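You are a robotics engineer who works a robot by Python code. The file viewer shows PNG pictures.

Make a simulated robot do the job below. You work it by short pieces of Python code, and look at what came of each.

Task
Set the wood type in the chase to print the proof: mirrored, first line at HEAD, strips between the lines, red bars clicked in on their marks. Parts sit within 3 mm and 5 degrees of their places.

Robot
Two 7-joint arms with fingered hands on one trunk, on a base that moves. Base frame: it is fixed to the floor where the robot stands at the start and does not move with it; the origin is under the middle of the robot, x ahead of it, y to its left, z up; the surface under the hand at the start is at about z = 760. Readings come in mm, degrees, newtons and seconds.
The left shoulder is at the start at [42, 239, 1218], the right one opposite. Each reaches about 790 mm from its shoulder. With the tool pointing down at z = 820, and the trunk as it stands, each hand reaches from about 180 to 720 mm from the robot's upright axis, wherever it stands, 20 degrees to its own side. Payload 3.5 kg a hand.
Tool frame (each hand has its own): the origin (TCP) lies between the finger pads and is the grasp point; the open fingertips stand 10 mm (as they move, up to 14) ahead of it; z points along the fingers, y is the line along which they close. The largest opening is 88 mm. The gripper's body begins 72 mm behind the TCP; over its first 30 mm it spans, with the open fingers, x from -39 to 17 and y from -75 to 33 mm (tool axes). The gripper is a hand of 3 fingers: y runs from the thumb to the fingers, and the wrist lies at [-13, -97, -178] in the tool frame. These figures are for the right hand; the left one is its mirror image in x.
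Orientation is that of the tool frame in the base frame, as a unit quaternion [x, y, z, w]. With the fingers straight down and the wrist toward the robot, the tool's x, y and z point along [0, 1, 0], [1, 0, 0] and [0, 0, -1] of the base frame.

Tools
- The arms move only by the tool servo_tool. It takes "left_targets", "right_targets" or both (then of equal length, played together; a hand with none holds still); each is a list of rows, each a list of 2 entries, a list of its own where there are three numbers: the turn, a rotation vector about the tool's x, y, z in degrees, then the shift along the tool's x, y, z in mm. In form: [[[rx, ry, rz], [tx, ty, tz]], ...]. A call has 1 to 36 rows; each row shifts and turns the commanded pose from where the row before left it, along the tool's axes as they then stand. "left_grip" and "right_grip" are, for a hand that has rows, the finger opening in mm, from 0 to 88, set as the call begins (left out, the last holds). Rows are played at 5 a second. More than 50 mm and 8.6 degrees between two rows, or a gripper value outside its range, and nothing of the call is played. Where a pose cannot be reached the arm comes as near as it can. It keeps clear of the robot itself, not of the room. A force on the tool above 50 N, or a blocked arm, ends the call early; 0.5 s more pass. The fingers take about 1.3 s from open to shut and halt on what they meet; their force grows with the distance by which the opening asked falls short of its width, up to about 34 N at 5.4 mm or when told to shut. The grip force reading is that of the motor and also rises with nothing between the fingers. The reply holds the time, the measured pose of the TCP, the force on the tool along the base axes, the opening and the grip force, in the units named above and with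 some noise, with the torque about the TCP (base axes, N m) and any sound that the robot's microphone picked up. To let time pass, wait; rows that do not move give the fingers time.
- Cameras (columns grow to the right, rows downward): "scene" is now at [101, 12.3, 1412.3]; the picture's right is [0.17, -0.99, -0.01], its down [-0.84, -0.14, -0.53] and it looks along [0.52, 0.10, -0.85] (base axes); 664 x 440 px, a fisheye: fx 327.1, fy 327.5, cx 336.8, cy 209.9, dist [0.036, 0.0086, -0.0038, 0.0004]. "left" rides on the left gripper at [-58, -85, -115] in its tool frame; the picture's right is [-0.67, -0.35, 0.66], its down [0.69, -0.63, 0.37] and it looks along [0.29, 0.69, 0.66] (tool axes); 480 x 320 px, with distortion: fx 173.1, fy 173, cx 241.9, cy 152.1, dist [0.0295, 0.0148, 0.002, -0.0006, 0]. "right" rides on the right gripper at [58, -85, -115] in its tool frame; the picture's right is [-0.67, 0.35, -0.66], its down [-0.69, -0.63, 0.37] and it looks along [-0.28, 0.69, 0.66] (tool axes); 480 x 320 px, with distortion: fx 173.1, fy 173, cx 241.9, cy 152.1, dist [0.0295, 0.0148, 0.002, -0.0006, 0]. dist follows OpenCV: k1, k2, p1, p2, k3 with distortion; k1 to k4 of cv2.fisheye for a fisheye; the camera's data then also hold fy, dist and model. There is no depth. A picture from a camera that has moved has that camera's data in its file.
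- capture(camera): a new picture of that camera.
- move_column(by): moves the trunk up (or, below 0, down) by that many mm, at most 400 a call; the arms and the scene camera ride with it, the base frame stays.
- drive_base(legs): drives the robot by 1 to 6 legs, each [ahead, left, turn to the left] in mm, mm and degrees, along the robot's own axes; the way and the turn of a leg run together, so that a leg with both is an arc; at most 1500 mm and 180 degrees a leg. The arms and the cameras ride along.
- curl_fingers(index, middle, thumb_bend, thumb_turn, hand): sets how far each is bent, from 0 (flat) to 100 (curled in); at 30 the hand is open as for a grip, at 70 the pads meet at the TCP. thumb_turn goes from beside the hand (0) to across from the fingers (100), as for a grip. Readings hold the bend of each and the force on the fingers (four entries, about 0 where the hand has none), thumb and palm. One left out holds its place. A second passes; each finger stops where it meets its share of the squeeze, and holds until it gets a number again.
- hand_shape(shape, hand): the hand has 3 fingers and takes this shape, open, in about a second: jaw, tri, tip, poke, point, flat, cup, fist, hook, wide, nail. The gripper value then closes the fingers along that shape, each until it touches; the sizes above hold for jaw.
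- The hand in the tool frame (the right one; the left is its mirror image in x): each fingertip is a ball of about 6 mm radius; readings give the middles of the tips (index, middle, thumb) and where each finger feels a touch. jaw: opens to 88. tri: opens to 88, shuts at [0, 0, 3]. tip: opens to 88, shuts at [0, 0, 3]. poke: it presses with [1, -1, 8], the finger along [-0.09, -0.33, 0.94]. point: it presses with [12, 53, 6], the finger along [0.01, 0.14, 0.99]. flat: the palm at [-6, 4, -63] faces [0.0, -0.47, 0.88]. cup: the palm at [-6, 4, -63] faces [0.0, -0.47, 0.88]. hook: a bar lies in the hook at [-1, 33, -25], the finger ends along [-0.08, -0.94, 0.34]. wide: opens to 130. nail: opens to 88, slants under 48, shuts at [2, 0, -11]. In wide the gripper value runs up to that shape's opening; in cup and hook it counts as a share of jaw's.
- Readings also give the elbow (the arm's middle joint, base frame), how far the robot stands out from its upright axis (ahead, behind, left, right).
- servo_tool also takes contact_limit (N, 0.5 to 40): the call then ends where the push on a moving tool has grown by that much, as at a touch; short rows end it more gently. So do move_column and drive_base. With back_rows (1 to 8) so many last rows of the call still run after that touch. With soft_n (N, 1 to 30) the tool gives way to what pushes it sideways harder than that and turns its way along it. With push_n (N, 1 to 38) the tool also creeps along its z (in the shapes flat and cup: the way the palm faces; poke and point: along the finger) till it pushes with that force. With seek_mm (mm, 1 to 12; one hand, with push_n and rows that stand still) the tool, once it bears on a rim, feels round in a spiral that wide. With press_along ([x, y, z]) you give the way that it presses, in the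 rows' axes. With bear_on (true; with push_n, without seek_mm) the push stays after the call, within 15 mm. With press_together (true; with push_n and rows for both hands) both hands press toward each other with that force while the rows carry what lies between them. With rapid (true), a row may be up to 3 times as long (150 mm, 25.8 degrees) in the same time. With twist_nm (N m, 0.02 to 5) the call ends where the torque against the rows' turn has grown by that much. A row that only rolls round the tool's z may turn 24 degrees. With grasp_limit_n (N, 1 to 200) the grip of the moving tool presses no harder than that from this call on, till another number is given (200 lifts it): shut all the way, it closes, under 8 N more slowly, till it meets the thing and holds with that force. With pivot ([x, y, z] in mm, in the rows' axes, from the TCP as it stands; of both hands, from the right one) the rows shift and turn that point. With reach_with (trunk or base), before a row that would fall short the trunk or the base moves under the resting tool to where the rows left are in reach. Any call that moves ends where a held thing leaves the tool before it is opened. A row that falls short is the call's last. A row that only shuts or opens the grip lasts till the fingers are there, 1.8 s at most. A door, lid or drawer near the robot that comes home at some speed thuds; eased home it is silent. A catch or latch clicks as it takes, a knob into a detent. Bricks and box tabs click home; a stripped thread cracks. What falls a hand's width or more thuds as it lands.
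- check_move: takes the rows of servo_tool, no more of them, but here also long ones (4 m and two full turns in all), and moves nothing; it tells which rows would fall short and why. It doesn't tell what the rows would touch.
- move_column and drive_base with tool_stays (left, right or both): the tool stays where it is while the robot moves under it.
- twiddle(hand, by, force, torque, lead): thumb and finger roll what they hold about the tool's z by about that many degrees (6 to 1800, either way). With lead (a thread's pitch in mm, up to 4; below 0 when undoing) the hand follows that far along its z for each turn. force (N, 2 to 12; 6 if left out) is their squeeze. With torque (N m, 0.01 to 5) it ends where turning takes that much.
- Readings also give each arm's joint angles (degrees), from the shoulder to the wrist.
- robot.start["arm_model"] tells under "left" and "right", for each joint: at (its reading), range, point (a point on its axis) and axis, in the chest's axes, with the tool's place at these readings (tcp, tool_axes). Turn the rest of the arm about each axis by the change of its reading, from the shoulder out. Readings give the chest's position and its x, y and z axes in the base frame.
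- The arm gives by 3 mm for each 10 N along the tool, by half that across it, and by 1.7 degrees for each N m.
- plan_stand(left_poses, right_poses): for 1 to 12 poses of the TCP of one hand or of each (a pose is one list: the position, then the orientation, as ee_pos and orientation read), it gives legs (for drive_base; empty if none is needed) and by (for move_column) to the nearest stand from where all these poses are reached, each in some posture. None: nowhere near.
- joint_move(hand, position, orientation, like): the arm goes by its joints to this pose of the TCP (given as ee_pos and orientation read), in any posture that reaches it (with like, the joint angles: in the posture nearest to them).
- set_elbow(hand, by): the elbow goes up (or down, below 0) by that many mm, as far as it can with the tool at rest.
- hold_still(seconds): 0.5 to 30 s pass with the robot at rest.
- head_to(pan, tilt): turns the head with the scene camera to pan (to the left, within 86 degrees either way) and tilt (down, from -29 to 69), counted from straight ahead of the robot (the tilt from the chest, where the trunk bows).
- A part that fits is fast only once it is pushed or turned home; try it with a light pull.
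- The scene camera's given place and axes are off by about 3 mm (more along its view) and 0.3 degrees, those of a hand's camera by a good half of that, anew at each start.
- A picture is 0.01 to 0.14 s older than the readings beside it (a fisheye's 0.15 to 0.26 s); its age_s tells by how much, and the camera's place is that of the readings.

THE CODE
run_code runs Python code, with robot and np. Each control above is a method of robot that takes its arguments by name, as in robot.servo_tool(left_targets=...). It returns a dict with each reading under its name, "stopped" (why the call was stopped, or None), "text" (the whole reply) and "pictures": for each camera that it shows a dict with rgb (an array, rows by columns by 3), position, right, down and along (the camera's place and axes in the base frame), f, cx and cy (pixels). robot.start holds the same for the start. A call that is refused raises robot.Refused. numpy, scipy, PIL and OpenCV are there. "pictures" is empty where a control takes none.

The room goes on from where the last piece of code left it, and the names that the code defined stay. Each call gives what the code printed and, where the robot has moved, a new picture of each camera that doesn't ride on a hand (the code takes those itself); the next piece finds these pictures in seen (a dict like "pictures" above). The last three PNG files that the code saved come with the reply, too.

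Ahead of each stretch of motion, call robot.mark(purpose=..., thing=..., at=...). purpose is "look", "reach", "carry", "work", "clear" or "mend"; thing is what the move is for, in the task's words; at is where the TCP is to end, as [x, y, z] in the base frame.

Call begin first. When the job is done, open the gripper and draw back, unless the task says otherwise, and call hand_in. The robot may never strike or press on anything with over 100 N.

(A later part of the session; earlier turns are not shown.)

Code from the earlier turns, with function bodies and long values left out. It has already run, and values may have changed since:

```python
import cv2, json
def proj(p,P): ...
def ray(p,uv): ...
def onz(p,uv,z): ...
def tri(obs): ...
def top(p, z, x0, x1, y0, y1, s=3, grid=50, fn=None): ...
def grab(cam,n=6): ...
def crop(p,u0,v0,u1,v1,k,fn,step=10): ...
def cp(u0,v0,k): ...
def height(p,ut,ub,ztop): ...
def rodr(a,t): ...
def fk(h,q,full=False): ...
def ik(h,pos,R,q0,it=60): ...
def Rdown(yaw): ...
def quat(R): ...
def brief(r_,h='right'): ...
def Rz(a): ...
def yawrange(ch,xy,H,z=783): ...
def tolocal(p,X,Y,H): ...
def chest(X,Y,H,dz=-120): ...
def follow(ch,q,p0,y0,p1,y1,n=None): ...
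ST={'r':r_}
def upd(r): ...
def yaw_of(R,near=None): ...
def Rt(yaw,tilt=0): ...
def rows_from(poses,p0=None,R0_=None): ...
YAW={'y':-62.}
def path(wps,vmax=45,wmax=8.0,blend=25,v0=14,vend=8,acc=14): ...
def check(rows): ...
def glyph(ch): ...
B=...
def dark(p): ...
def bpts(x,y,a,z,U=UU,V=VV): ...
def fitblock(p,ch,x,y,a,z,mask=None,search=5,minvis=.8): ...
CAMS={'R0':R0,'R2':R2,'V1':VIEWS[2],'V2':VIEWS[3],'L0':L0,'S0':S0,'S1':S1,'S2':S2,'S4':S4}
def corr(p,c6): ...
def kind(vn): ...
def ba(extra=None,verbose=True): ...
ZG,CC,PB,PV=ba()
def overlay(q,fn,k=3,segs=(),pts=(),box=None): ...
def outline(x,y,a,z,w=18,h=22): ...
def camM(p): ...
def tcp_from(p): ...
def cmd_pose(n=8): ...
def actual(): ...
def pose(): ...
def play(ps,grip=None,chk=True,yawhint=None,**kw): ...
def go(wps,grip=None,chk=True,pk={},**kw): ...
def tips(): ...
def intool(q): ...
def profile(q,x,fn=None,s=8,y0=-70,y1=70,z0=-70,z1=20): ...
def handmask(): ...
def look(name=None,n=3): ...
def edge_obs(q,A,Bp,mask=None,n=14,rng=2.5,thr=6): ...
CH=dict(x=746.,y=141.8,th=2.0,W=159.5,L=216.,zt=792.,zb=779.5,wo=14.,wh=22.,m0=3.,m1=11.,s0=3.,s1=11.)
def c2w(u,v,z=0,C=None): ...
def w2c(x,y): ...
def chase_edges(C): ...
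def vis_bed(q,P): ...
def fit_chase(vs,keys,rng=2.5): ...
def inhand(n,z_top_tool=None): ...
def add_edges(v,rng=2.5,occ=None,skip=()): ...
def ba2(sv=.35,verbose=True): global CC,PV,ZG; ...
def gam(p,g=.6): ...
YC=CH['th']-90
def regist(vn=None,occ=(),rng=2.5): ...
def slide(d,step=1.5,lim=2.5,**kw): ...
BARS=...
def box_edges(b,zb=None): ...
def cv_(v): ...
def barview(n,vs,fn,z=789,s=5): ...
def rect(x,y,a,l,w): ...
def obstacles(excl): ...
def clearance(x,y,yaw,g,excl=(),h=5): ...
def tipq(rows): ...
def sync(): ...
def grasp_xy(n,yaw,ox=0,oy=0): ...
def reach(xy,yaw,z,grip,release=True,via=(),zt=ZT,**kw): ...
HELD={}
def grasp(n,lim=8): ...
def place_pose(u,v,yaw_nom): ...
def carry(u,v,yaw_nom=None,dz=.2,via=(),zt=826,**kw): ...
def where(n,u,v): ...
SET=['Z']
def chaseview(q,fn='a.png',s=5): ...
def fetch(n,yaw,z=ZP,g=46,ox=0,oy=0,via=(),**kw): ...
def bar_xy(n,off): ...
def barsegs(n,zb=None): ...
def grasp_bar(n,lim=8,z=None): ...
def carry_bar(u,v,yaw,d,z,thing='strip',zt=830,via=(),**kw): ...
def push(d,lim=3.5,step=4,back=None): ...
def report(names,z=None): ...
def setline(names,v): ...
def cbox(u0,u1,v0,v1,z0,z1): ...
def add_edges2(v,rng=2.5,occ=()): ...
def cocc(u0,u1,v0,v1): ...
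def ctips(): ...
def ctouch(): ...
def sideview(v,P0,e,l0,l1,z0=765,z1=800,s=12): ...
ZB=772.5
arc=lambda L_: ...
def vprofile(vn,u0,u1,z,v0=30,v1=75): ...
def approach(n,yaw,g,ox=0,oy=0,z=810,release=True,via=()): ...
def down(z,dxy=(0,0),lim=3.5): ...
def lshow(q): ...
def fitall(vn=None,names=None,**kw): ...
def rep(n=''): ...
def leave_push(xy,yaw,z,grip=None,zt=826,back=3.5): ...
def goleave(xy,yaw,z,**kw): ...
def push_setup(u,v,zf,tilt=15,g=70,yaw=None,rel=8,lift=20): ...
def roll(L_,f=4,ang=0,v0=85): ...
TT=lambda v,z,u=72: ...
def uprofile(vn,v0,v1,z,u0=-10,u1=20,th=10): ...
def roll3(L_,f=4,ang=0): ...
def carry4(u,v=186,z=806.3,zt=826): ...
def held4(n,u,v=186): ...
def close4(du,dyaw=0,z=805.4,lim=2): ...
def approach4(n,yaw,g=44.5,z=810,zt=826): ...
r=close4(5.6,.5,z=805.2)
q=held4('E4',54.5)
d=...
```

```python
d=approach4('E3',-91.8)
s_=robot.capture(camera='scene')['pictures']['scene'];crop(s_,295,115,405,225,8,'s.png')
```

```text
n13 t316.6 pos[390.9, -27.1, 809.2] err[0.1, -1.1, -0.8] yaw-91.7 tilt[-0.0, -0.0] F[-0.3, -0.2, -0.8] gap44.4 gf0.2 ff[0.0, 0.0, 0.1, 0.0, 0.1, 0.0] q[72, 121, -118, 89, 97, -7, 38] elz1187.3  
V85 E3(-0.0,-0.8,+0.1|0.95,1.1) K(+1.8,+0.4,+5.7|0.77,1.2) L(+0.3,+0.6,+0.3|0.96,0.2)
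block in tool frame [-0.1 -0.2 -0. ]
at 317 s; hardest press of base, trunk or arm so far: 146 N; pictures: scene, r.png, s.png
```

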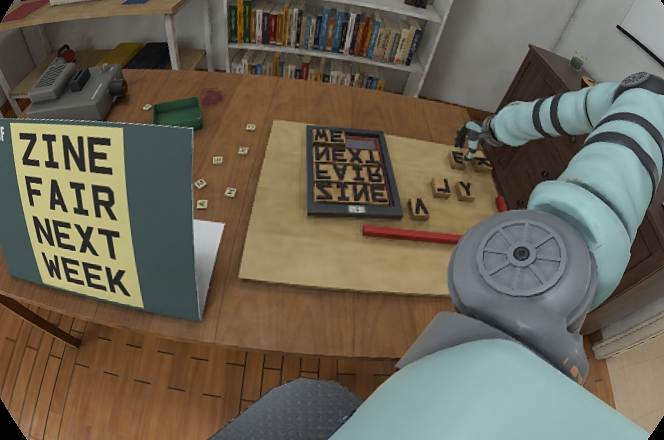

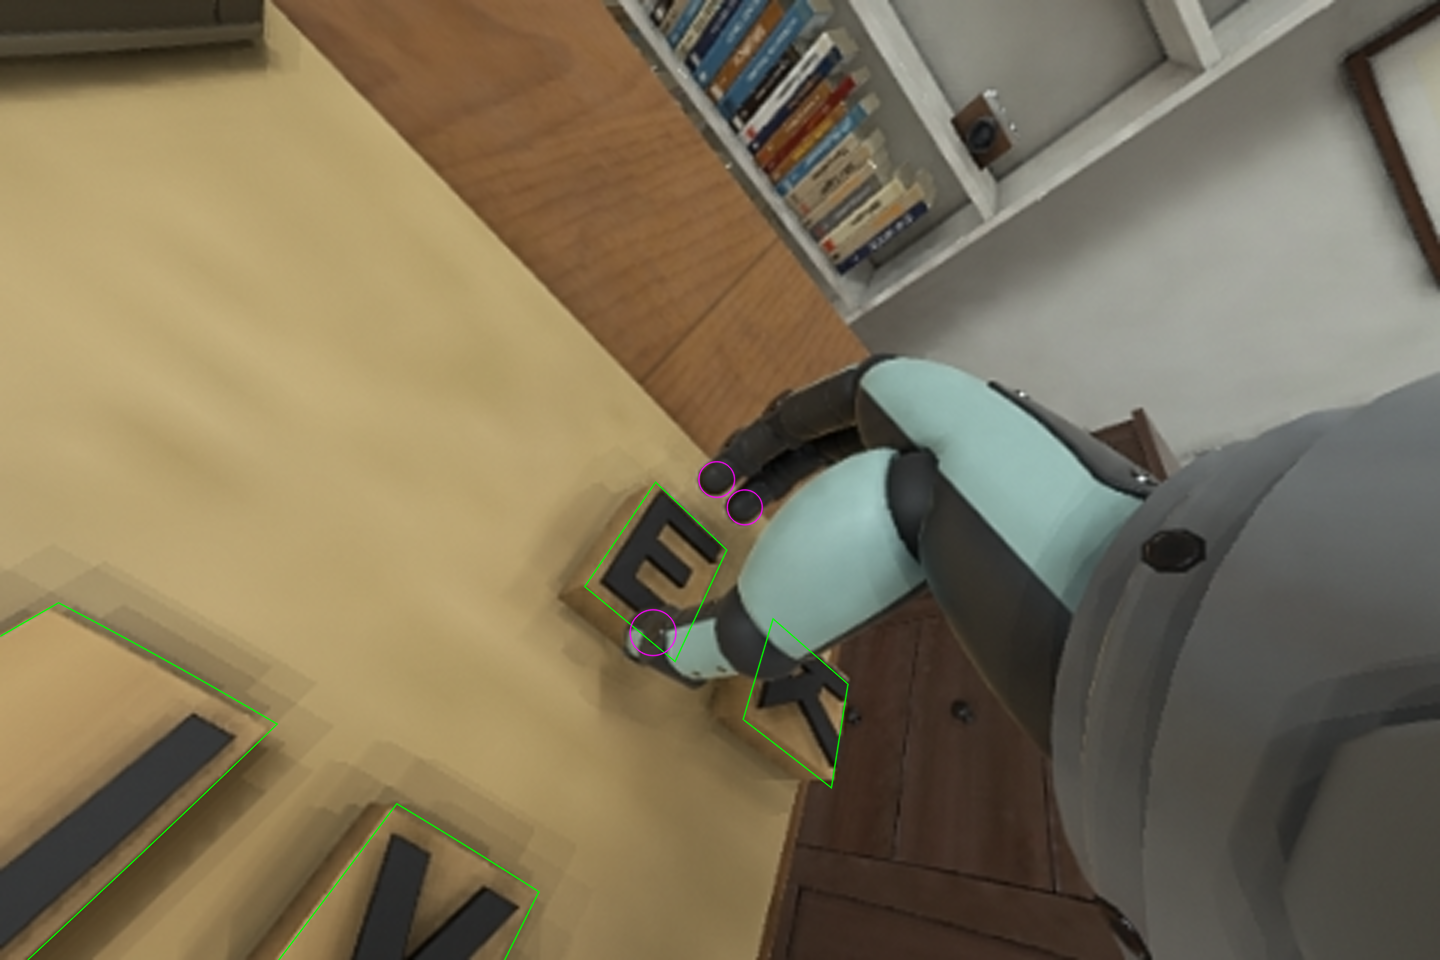

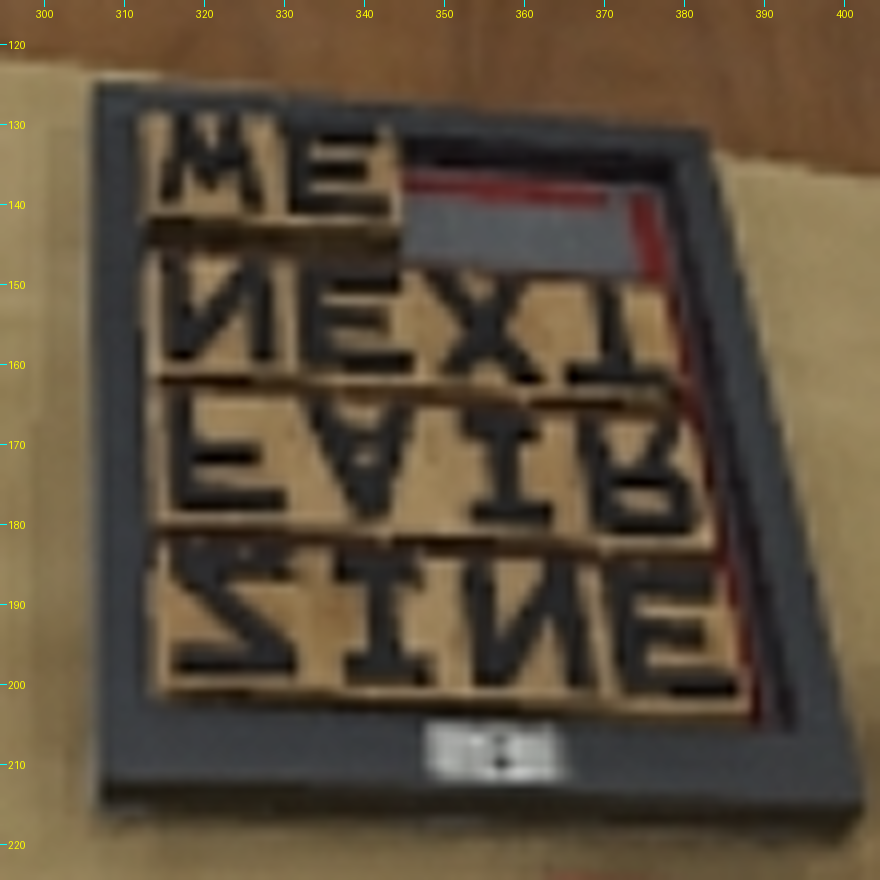

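```python
r=down(791.9,d[:2]*.85)
if r['stopped'] is None:
    grasp('E3');HELD['za']=ST['act'][0][2];print(ST['act'][0], place_pose(94.5,186,YC))
    if abs(HELD['za']-791.3)<1.2:
        r=carry4(94.5,z=806.2,zt=828)
        q=held4('E3',94.5);print(vprofile(ST['last'],8,16,798,137,172),vprofile(ST['last'],125,135,798,137,172))
```

```text
n5 t318.1 pos[390.2, -25.7, 792.4] err[-0.6, 0.1, 0.5] yaw-92.0 tilt[0.2, 0.1] F[0.8, -0.6, -0.6] gap44.5 gf0.1 ff[0.1, 0.1, 0.0, 0.0, 0.0, 0.0] q[70, 118, -119, 88, 85, -4, 50] elz1184.1  
n1 t319.3 pos[389.9, -25.8, 792.4] err[-0.8, 0.0, 0.5] yaw-92.1 tilt[0.2, 0.1] F[0.0, -0.1, -0.2] gap39.1 gf7.6 ff[4.5, 3.0, 0.1, 0.0, 7.4, 0.0] q[70, 118, -119, 88, 85, -4, 50] elz1184.1  ['right_mean force: [-0.01, -0.04, 0.2]', 'right_touch: [[4.9, 22.3, 3.5], [-9.0, 21.9, 3.2], [0.5, -22.1, 2.2]]']
held E3 [-0.   0.7] 178.9 0.93
[389.91679506 -25.76388467 792.44427591] (array([656.31843366, -43.95515335]), np.float64(-87.14014756429307))
n12 t322.0 pos[655.5, -45.6, 805.3] err[-0.9, -1.7, -0.9] yaw-87.2 tilt[0.2, 0.2] F[0.4, -1.0, -0.4] gap39.1 gf7.8 ff[4.7, 2.9, 0.1, 0.0, 7.5, 0.0] q[71, 101, -90, 102, 64, -49, 100] elz1148.2  ['right_touch: [[5.5, 21.7, 3.3], [-9.3, 20.9, 3.6], [0.0, -22.1, 2.1]]']
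TRUNK moved to [751.8, 654.3, 1091.4] left elbow [1096.0, 756.9, 815.5] [27.8, 17.0, 14.9, 120.2, 54.7, -130.2, 43.8]
E3 [ 95.5 187.1] -0.3 0.91 z 805.3 [[88.1, 210.8, 802.5], [103.3, 211.0, 803.2], [94.4, 158.9, 804.2]]
 N2[ 20.1 126.8]a-0.3 E1[ 56.1 126.7]a-0.1 X[ 91.8 126.6]a-0.1 T[127.  126.6]a0.2 W[ 19.5 186.6]a0.3 E4[ 55.8 187.6]a0.2
[(np.float64(147.1), 64), (np.float64(148.8), 112), (np.float64(155.1), 39), (np.float64(157.3), 67), (np.float64(165.7), 104), (np.float64(168.9), 42)] [(np.float64(146.8), 52), (np.float64(148.6), 59), (np.float64(154.6), 26), (np.float64(170.2), 31)]
at 322 s; hardest press of base, trunk or arm so far: 146 N; pictures: scene, a.png
```

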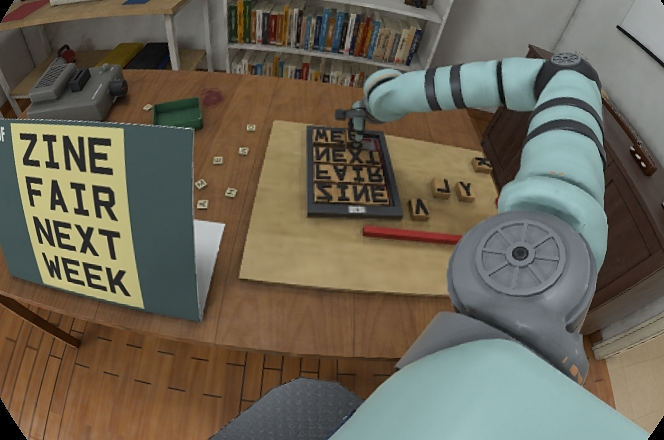

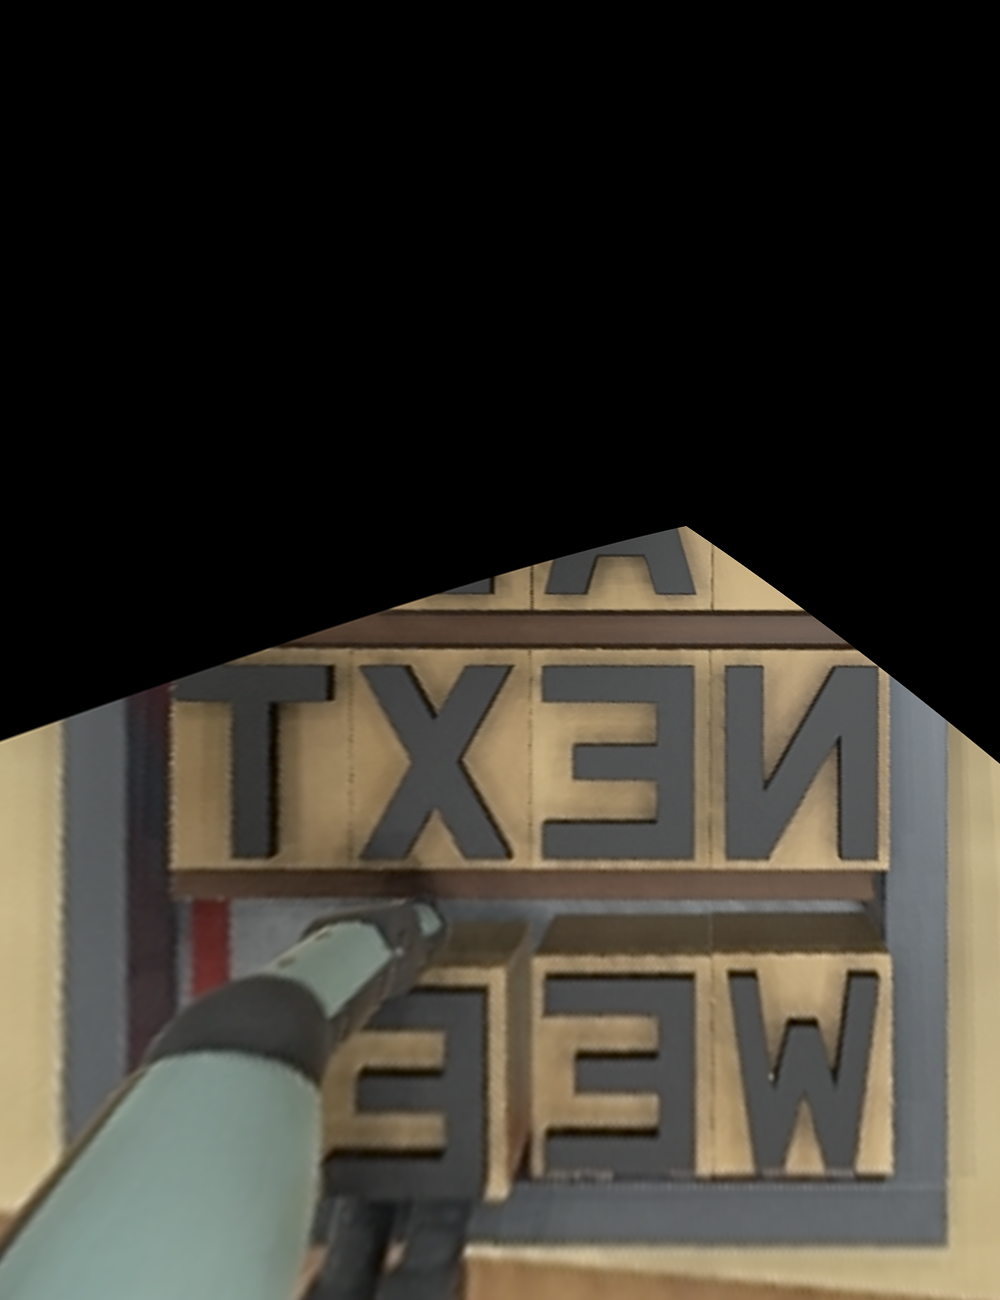

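```python
r=close4(5.4,.2,z=805.6)
q=held4('E3',90.5)
B['E3']=[*c2w(90.5,186)[:2],CH['th']+90];SET.append('E3')
for yaw in (-179.5,):
    xy=grasp_xy('K',yaw);P,R=pose();y0=yaw_of(R,YAW['y'])
    ps,Q=path([(P[0],P[1],826,y0),(xy[0],xy[1],826,yaw),(xy[0],xy[1],791,yaw)],blend=14,v0=8,vend=6,acc=12,wmax=8.4,vmax=47)
    print(len(ps),check(rows_from(ps)))
f=fitblock(cv_('V85'),'K',*B['K'],ZG,CAMS['V85']['mask'],2.5,.3);print(f)
```

```text
n4 t323.4 pos[659.5, -45.2, 805.8] err[0.6, -1.6, 0.1] yaw-87.2 tilt[0.3, 0.2] F[-2.5, -0.1, 0.2] gap39.1 gf7.3 ff[4.5, 2.8, 0.0, 0.0, 7.6, 0.1] q[71, 101, -90, 102, 64, -49, 100] elz1146.9 STOP:stopped in row 4 (right hand): the force on the tool changed by as muc ['right_touch: [[5.0, 20.9, 2.8], [-9.1, 21.0, 3.4], [0.1, -22.6, 1.5]]']
E3 [ 91.8 186.7] -0.1 0.91 z 805.8 [[85.4, 210.6, 802.1], [100.2, 210.6, 802.7], [91.8, 158.7, 803.8]]
 N2[ 19.7 126.4]a-0.2 E1[ 56.  126.3]a0.0 X[ 92.  126.3]a0.1 T[127.4 126.3]a0.2 W[ 19.1 186.5]a0.5 E4[ 55.5 187.7]a0.1
16 every row is in reach
{'x': np.float64(322.81811192914074), 'y': np.float64(-20.12959981871227), 'a': np.float64(6.189103690281653), 's': np.float64(0.7650532722473145), 'mmpx': np.float64(1.1949435268455368), 'vis': np.float64(0.684717607973422), 'uv': array([266.04992403, 232.12563453])}
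at 323 s; hardest press of base, trunk or arm so far: 146 N; pictures: scene, a.png
```

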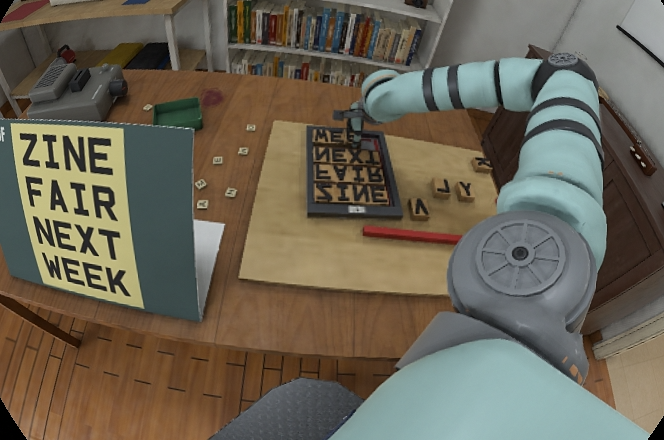

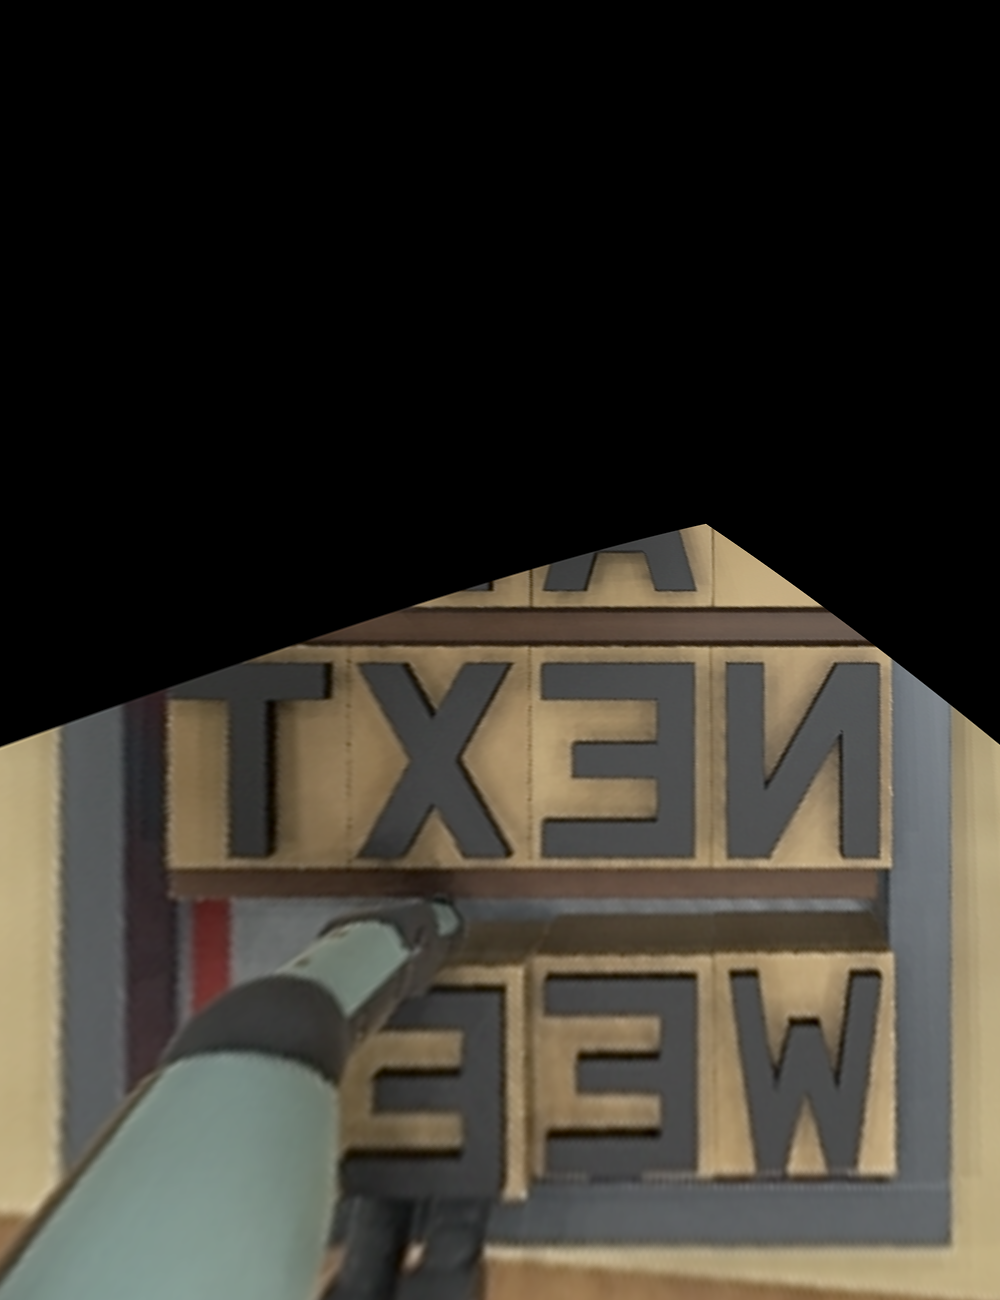

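```python
B['K']=[321.3,-21,1.5]
d=approach4('K',-178.5)
s_=robot.capture(camera='scene')['pictures']['scene'];crop(s_,295,115,405,225,8,'s.png')
```

```text
n18 t327.8 pos[321.6, -22.3, 809.3] err[0.3, -1.3, -0.7] yaw-178.6 tilt[0.1, 0.0] F[-0.8, 0.4, 0.2] gap44.4 gf0.1 ff[0.0, 0.0, 0.1, 0.1, 0.0, 0.0] q[57, 108, -97, 72, 108, -72, 138] elz1156.7  
V89 K(-0.4,-1.7,-1.3|0.80,1.1)
block in tool frame [ 0.4  0.7 -0. ]
at 328 s; hardest press of base, trunk or arm so far: 146 N; pictures: scene, r.png, s.png
```

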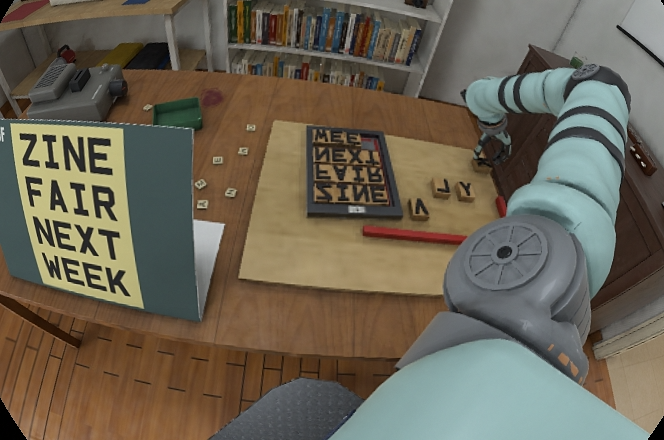

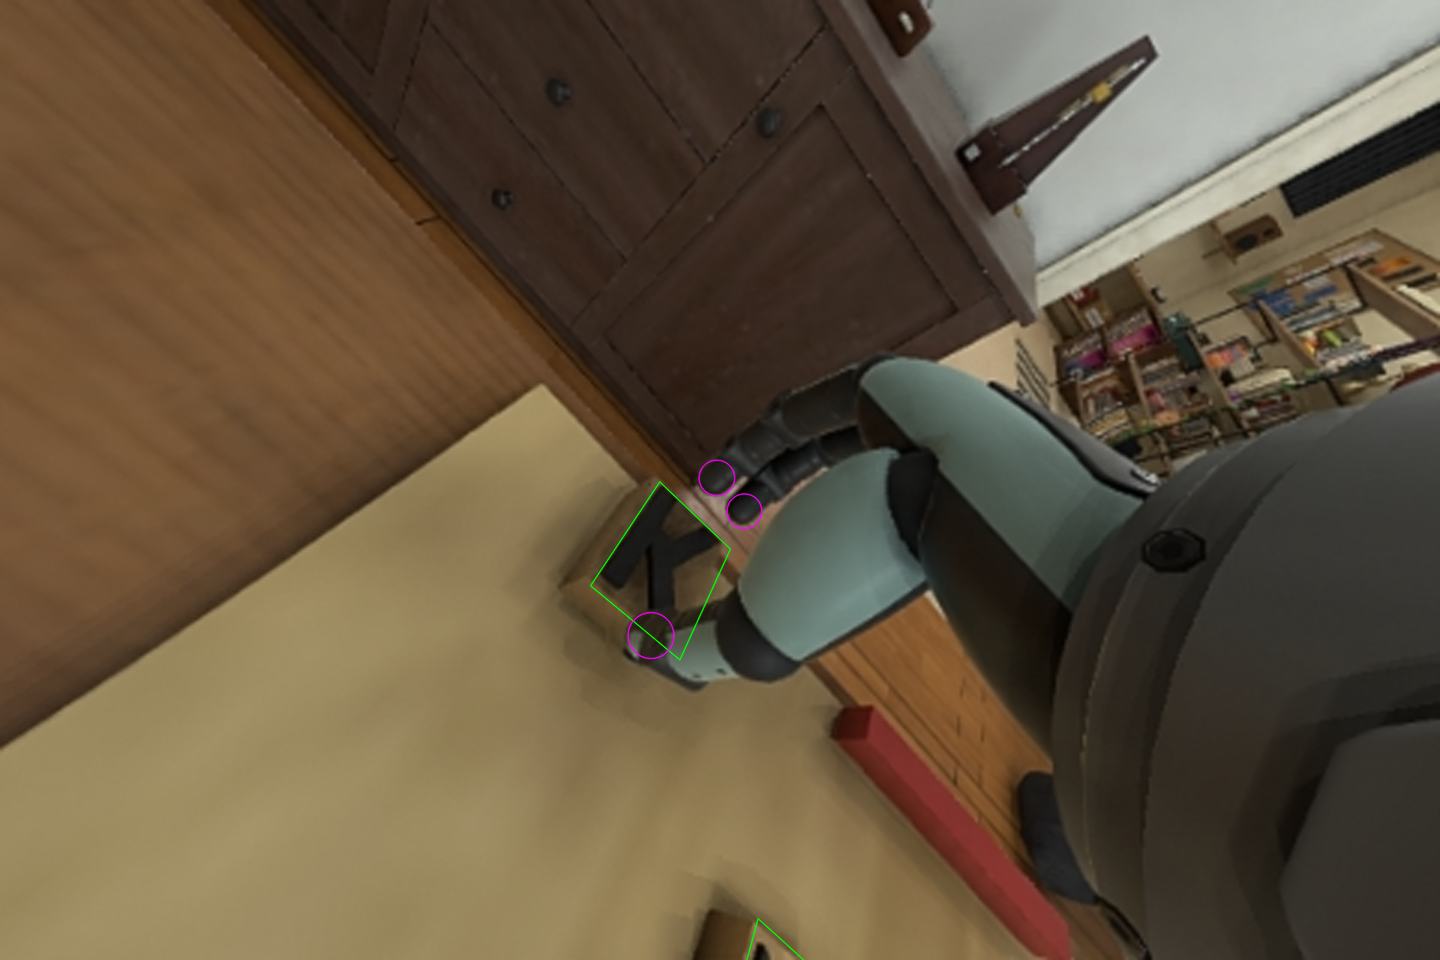

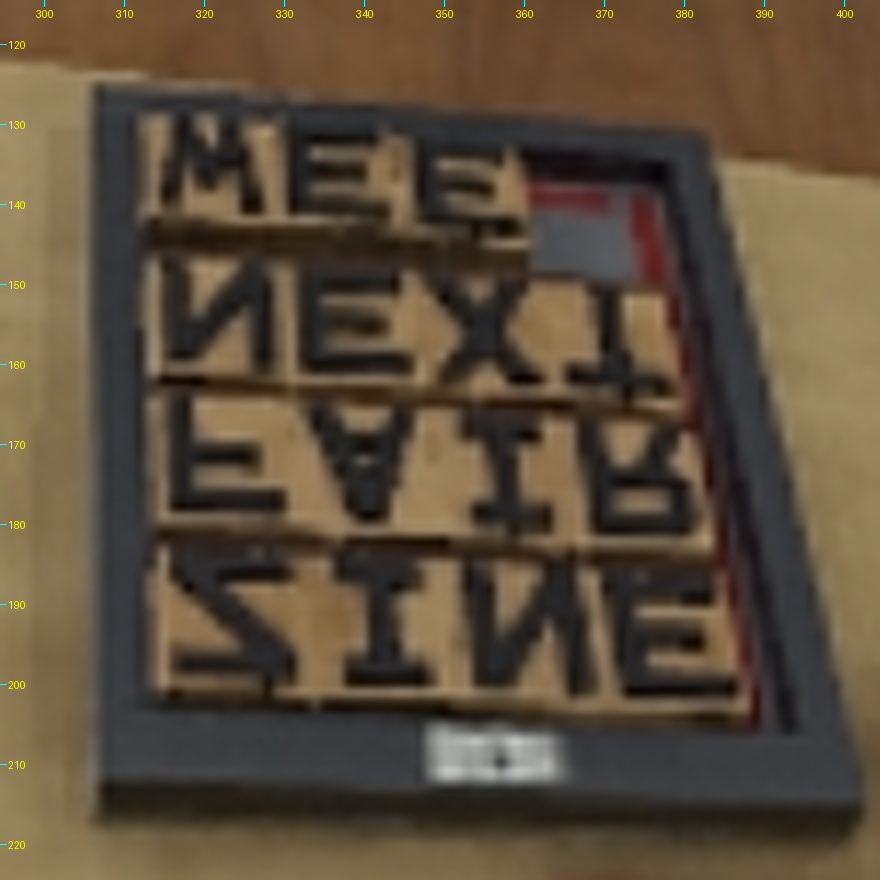

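```python
B['K']=[320.9,-22.7,.4]
r=down(791.6,d[:2]*.85)
if r['stopped'] is None:
    grasp('K');HELD['za']=ST['act'][0][2];print(ST['act'][0], place_pose(130.5,186,YC))
    if abs(HELD['za']-791.2)<1.4:
        r=carry4(130.5,z=806.2,zt=828)
        q=held4('K',130.5);print(vprofile(ST['last'],8,16,798,137,172),vprofile(ST['last'],90,100,798,137,172))
```

```text
n5 t329.2 pos[321.6, -22.3, 790.2] err[0.9, -0.9, -1.4] yaw-178.5 tilt[0.0, -0.1] F[0.6, -0.5, -0.3] gap44.4 gf0.1 ff[0.0, 0.0, 0.1, 0.0, 0.1, 0.0] q[56, 105, -98, 70, 108, -69, 138] elz1146.4  
n1 t330.3 pos[321.6, -22.4, 790.5] err[0.9, -1.0, -1.1] yaw-178.5 tilt[0.1, -0.1] F[-0.4, -0.5, 0.5] gap39.6 gf8.4 ff[4.8, 3.1, 0.0, 0.0, 7.7, 0.0] q[56, 105, -98, 70, 108, -69, 138] elz1146.4  ['right_mean force: [-0.05, 0.06, -0.06]', 'right_touch: [[4.7, 22.1, 3.3], [-10.1, 21.9, 2.6], [0.1, -22.5, 2.3]]']
held K [-0.3 -0.6] 177.7 0.77
[321.64726868 -22.39880449 790.46842984] (array([620.69385256, -46.44012294]), np.float64(-86.23559950305601))
n17 t334.1 pos[620.4, -46.0, 806.7] err[-0.3, 0.5, 0.5] yaw-86.6 tilt[0.4, 0.1] F[-0.3, -0.9, -0.7] gap39.4 gf8.2 ff[4.4, 2.9, 0.1, 0.0, 7.1, 0.0] q[66, 105, -89, 101, 63, -42, 95] elz1157.6  ['right_touch: [[5.0, 21.7, 2.9], [-10.3, 20.5, 2.0], [-0.6, -22.3, 2.2]]']
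K [130.5 185.3] -0.9 0.69 z 806.7 [[125.3, 211.7, 803.4], [139.3, 212.4, 802.8], [131.6, 160.1, 804.2]]
 E1[ 55.5 125. ]a-0.2 X[ 91.7 124.9]a-0.0 T[127.6 124.7]a-0.1 W[ 19.1 185.5]a0.4 E4[ 55.1 186.4]a0.3 E3[ 92.8 184.7]a0.1
[(np.float64(145.4), 47), (np.float64(147.3), 112), (np.float64(153.5), 19), (np.float64(156.0), 21), (np.float64(164.4), 96), (np.float64(167.7), 35)] [(np.float64(147.1), 83), (np.float64(154.8), 21), (np.float64(163.0), 76), (np.float64(166.3), 94)]
at 334 s; hardest press of base, trunk or arm so far: 146 N; pictures: scene, a.png
```

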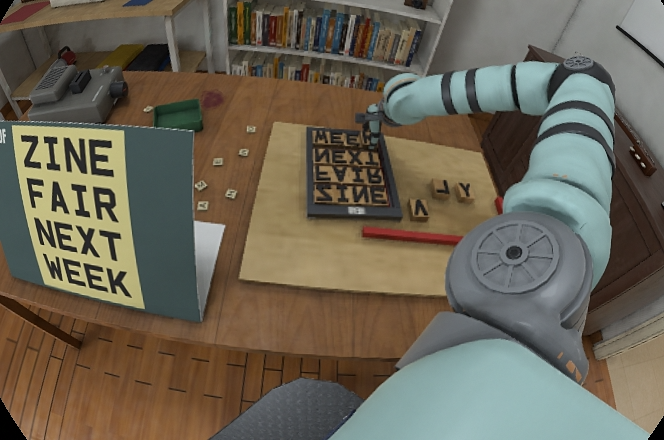

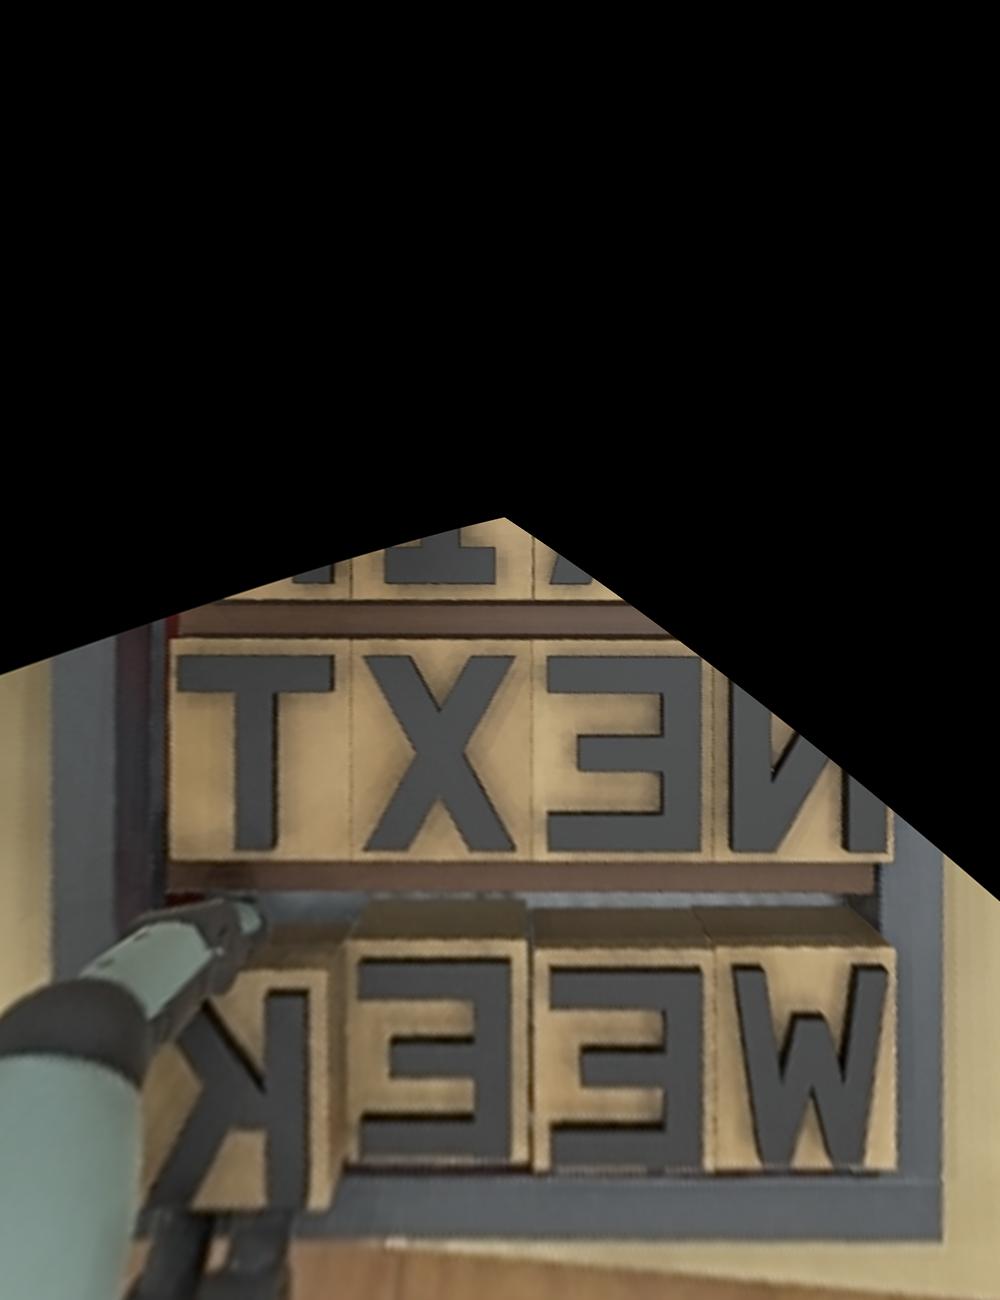

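```python
r=close4(5.2,.5,z=805.2,lim=1.6)
q=held4('K',127)
B['K']=[*c2w(126.5,186)[:2],CH['th']+90];SET.append('K')
for vn in ['V62','V81','V89']: pass
barview('SB',['V62','V81'],'r.png',z=ZB+17,s=7)
barview('LB',['V77','V81'],'s.png',z=ZB+17,s=5.5);
```

```text
n4 t335.4 pos[622.5, -47.7, 805.3] err[-1.9, -0.8, 0.5] yaw-86.0 tilt[-0.2, 0.1] F[-0.8, -0.1, 0.3] gap39.6 gf8.0 ff[4.3, 3.1, 0.0, 0.0, 7.4, 0.0] q[66, 104, -88, 101, 62, -42, 95] elz1150.1 STOP:stopped in row 4 (right hand): the force on the tool changed by as muc ['right_touch: [[4.4, 20.9, 2.9], [-9.0, 20.8, 3.1], [0.2, -23.1, 2.6]]']
K [128.7 187.2] 0.9 0.7 z 805.3 [[121.4, 212.2, 802.0], [134.3, 212.4, 801.6], [128.2, 160.6, 802.8]]
 E1[ 55.7 125.9]a-0.0 X[ 91.9 125.8]a0.1 T[127.7 125.7]a-0.1 W[ 19.2 186.2]a0.6 E4[ 55.1 187.3]a0.5 E3[ 92.3 185.8]a1.7
Traceback (most recent call last):
  File "code129", line 6, in <module>
    barview('LB',['V77','V81'],'s.png',z=ZB+17,s=5.5);
    ~~~~~~~^^^^^^^^^^^^^^^^^^^^^^^^^^^^^^^^^^^^^^^^^^
  File "code37", line 17, in barview
    cv2.rectangle(im,(15*s,int((22-b['w']/2)*s)),(int((15+b['l'])*s),int((22+b['w']/2)*s)),(0,255,0),1);cv2.putText(im,n+' '+v,(2,14),0,.5,(255,255,0));ims.append(im)
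    ~~~~~~~~~~~~~^^^^^^^^^^^^^^^^^^^^^^^^^^^^^^^^^^^^^^^^^^^^^^^^^^^^^^^^^^^^^^^^^^^^^^^^^^^^^^^^^^^^^^
cv2.error: OpenCV(4.12.0) :-1: error: (-5:Bad argument) in function 'rectangle'
> Overload resolution failed:
>  - Can't parse 'pt1'. Sequence item with index 0 has a wrong type
>  - Can't parse 'rec'. Expected sequence length 4, got 2
>  - Can't parse 'pt1'. Sequence item with index 0 has a wrong type
>  - Can't parse 'rec'. Expected sequence length 4, got 2
at 335 s; hardest press of base, trunk or arm so far: 146 N; pictures: scene, a.png, r.png
```

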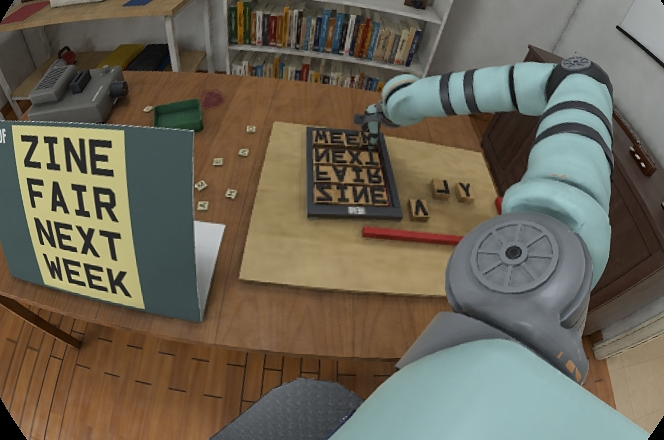

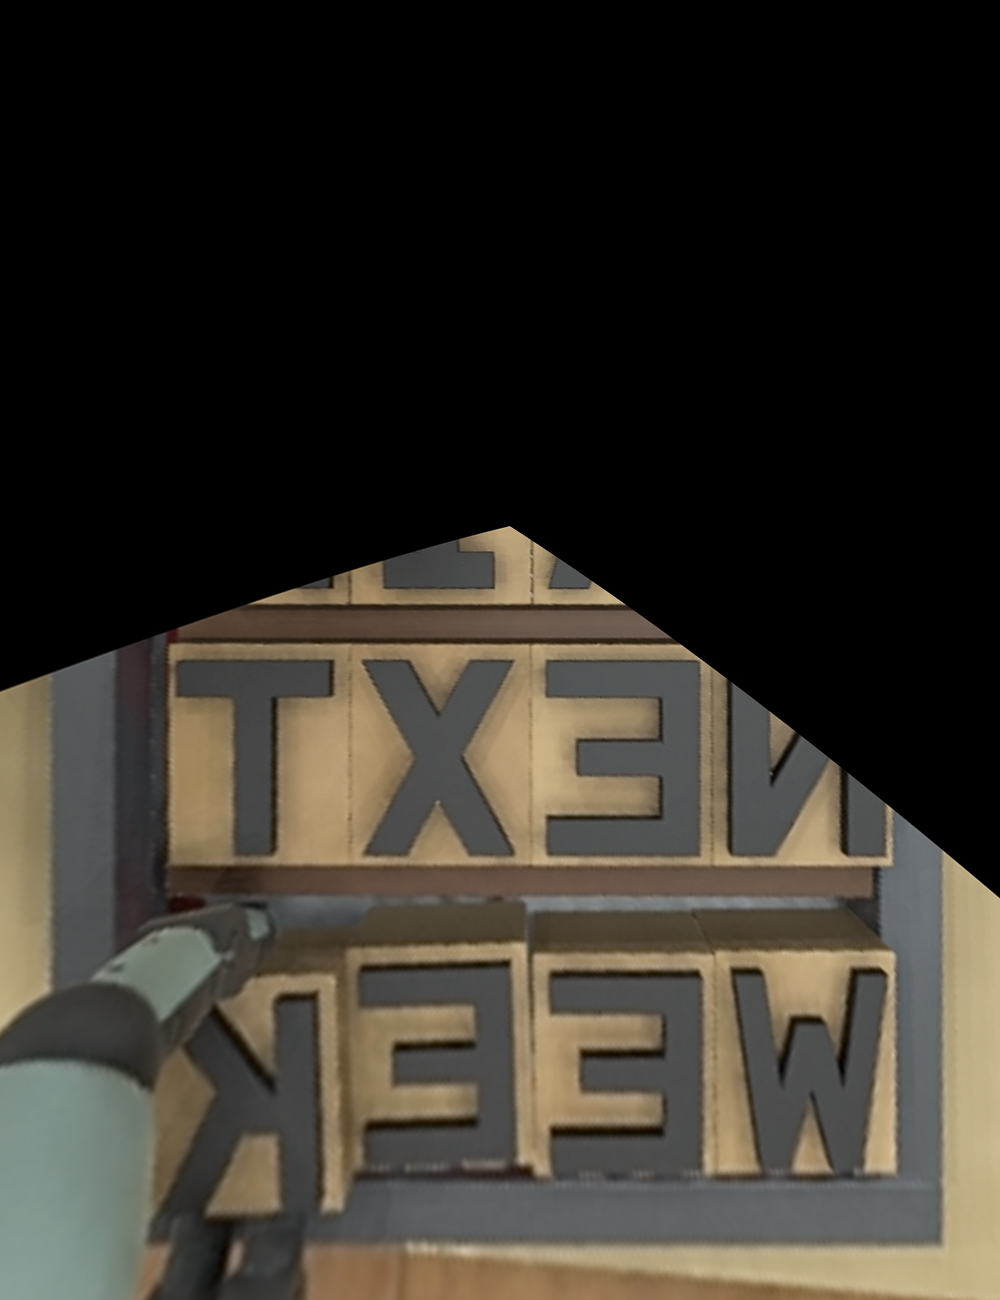

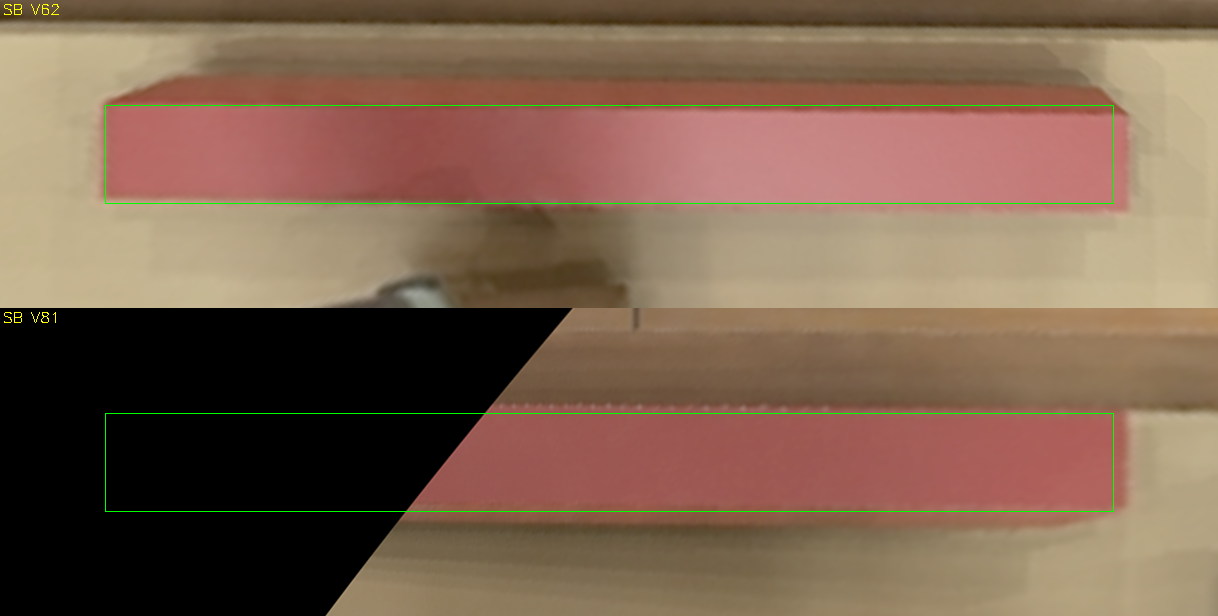

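```python
BARS['SB'].update(x=314.7,y=158.4,a=86.4)
for yaw in (-3.6,-183.6):
    xy=bar_xy('SB',0);P,R=pose();y0=yaw_of(R,YAW['y'])
    ps,Q=path([(xy[0],xy[1],826,yaw),(xy[0],xy[1],789,yaw)],blend=14,v0=20,vend=6,acc=12,wmax=8.4,vmax=47)
    T_=c2w(72,218)
    ps2=ps+[(np.array([xy[0],xy[1],826]),Rdown(yaw))]+[(np.array([*(xy+(T_[:2]-xy)*t),826]),Rdown(yaw+(YC-yaw)*t)) for t in np.linspace(0,1,14)[1:]]+[(np.array([T_[0],T_[1],810]),Rdown(YC))]
    print(yaw,len(ps),len(ps2),check(rows_from(ps2)))
barview('LB',['V77','V81','V62'],'s.png',z=ZB+16.5,s=5);
```

```text
-3.6 14 29 every row is in reach
-183.6 16 31 every row is in reach
at 335 s; hardest press of base, trunk or arm so far: 146 N; pictures: scene, s.png
```

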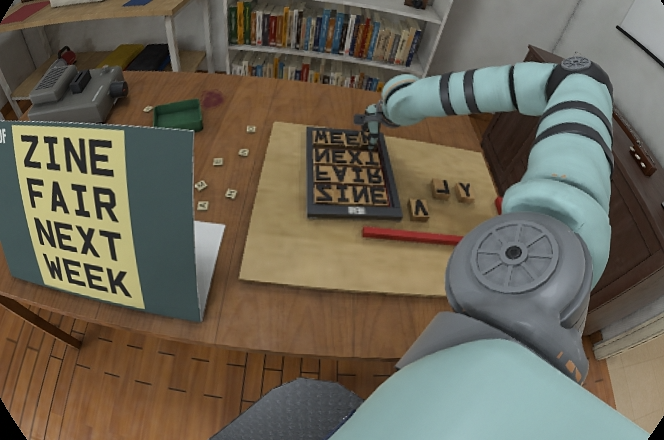

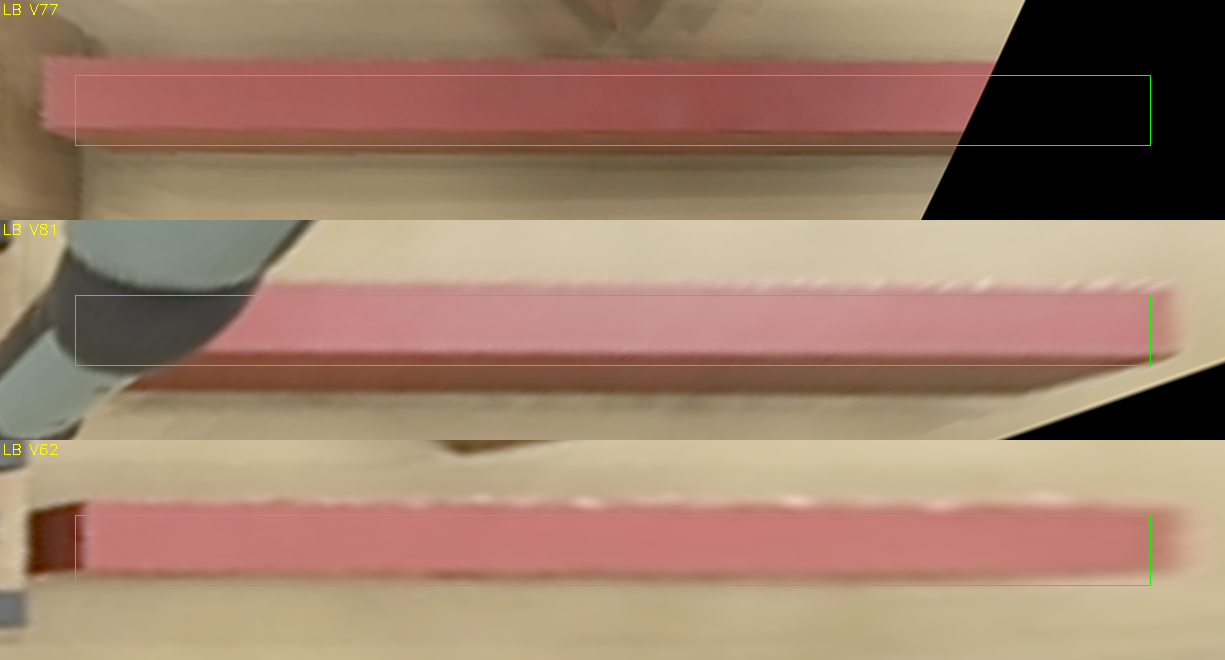

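```python
def barprof(n,vn,l0,l1,z,w0=-22,w1=22,th=12):
    b=BARS[n];q=cv_(vn);a=np.radians(b['a']);e=np.array([np.cos(a),np.sin(a),0]);m=np.array([-np.sin(a),np.cos(a),0]);c=np.array([b['x'],b['y'],z])
    L_,W_=np.meshgrid(np.arange(l0,l1,.5),np.arange(w0,w1,.1))
    uv=proj(q,c+L_[...,None]*e+W_[...,None]*m).astype(np.float32)
    I=cv2.remap(q['rgb'].astype(np.float32),uv[...,0],uv[...,1],cv2.INTER_CUBIC).mean(1)
    g=np.linalg.norm(I[6:]-I[:-6],axis=1);vs=W_[3:-3,0];C=np.array(q['position'])-c
    return [(float(round(vs[i],1)),int(g[i])) for i in range(1,len(g)-1) if g[i]>g[i-1] and g[i]>=g[i+1] and g[i]>th and g[i]==g[max(0,i-12):i+12].max()],'cam',np.round([C@e,C@m,C[2]],1)
for n,vn,l0,l1 in [('LB','V77',-20,10),('LB','V77',-80,-50),('LB','V81',-50,-20),('LB','V81',0,30),('SB','V62',20,50),('SB','V62',-50,-20),('SB','V81',0,40)]:
    print(n,vn,l0,barprof(n,vn,l0,l1,ZB,-25,30))
```

```text
LB V77 -20 ([(-13.9, 12), (-3.8, 15), (1.8, 17), (17.5, 13)], 'cam', array([ 22.3, -51.6, 155.4]))
LB V77 -80 ([(-3.6, 24), (2.1, 16)], 'cam', array([ 22.3, -51.6, 155.4]))
LB V81 -50 ([(-7.3, 12), (-3.8, 24), (5.5, 39), (21.0, 21)], 'cam', array([-197.6,  -85.5,  154.8]))
LB V81 0 ([(-4.0, 30), (5.1, 41), (20.6, 17)], 'cam', array([-197.6,  -85.5,  154.8]))
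SB V62 20 ([(-14.3, 12), (1.6, 59), (6.1, 19), (12.9, 34), (15.2, 69)], 'cam', array([ 30.9,  44.8, 154.5]))
SB V62 -50 ([(-13.6, 17), (12.7, 20), (14.9, 61)], 'cam', array([ 30.9,  44.8, 154.5]))
SB V81 0 ([(-5.8, 19), (13.1, 33), (25.0, 17)], 'cam', array([-30.5, -32.3, 154.8]))
at 335 s; hardest press of base, trunk or arm so far: 146 N; pictures: none, as the robot has not moved
```

```python
for n in ('LB','SB'): BARS[n]['h']=16
crop(gam(cv_('V77')),120,55,200,125,12,'a.png');crop(gam(cv_('V62')),180,45,280,125,10,'r.png');crop(gam(cv_('V81')),235,215,365,325,8,'s.png')
```

```text
at 335 s; hardest press of base, trunk or arm so far: 146 N; pictures: a.png, r.png, s.png
```

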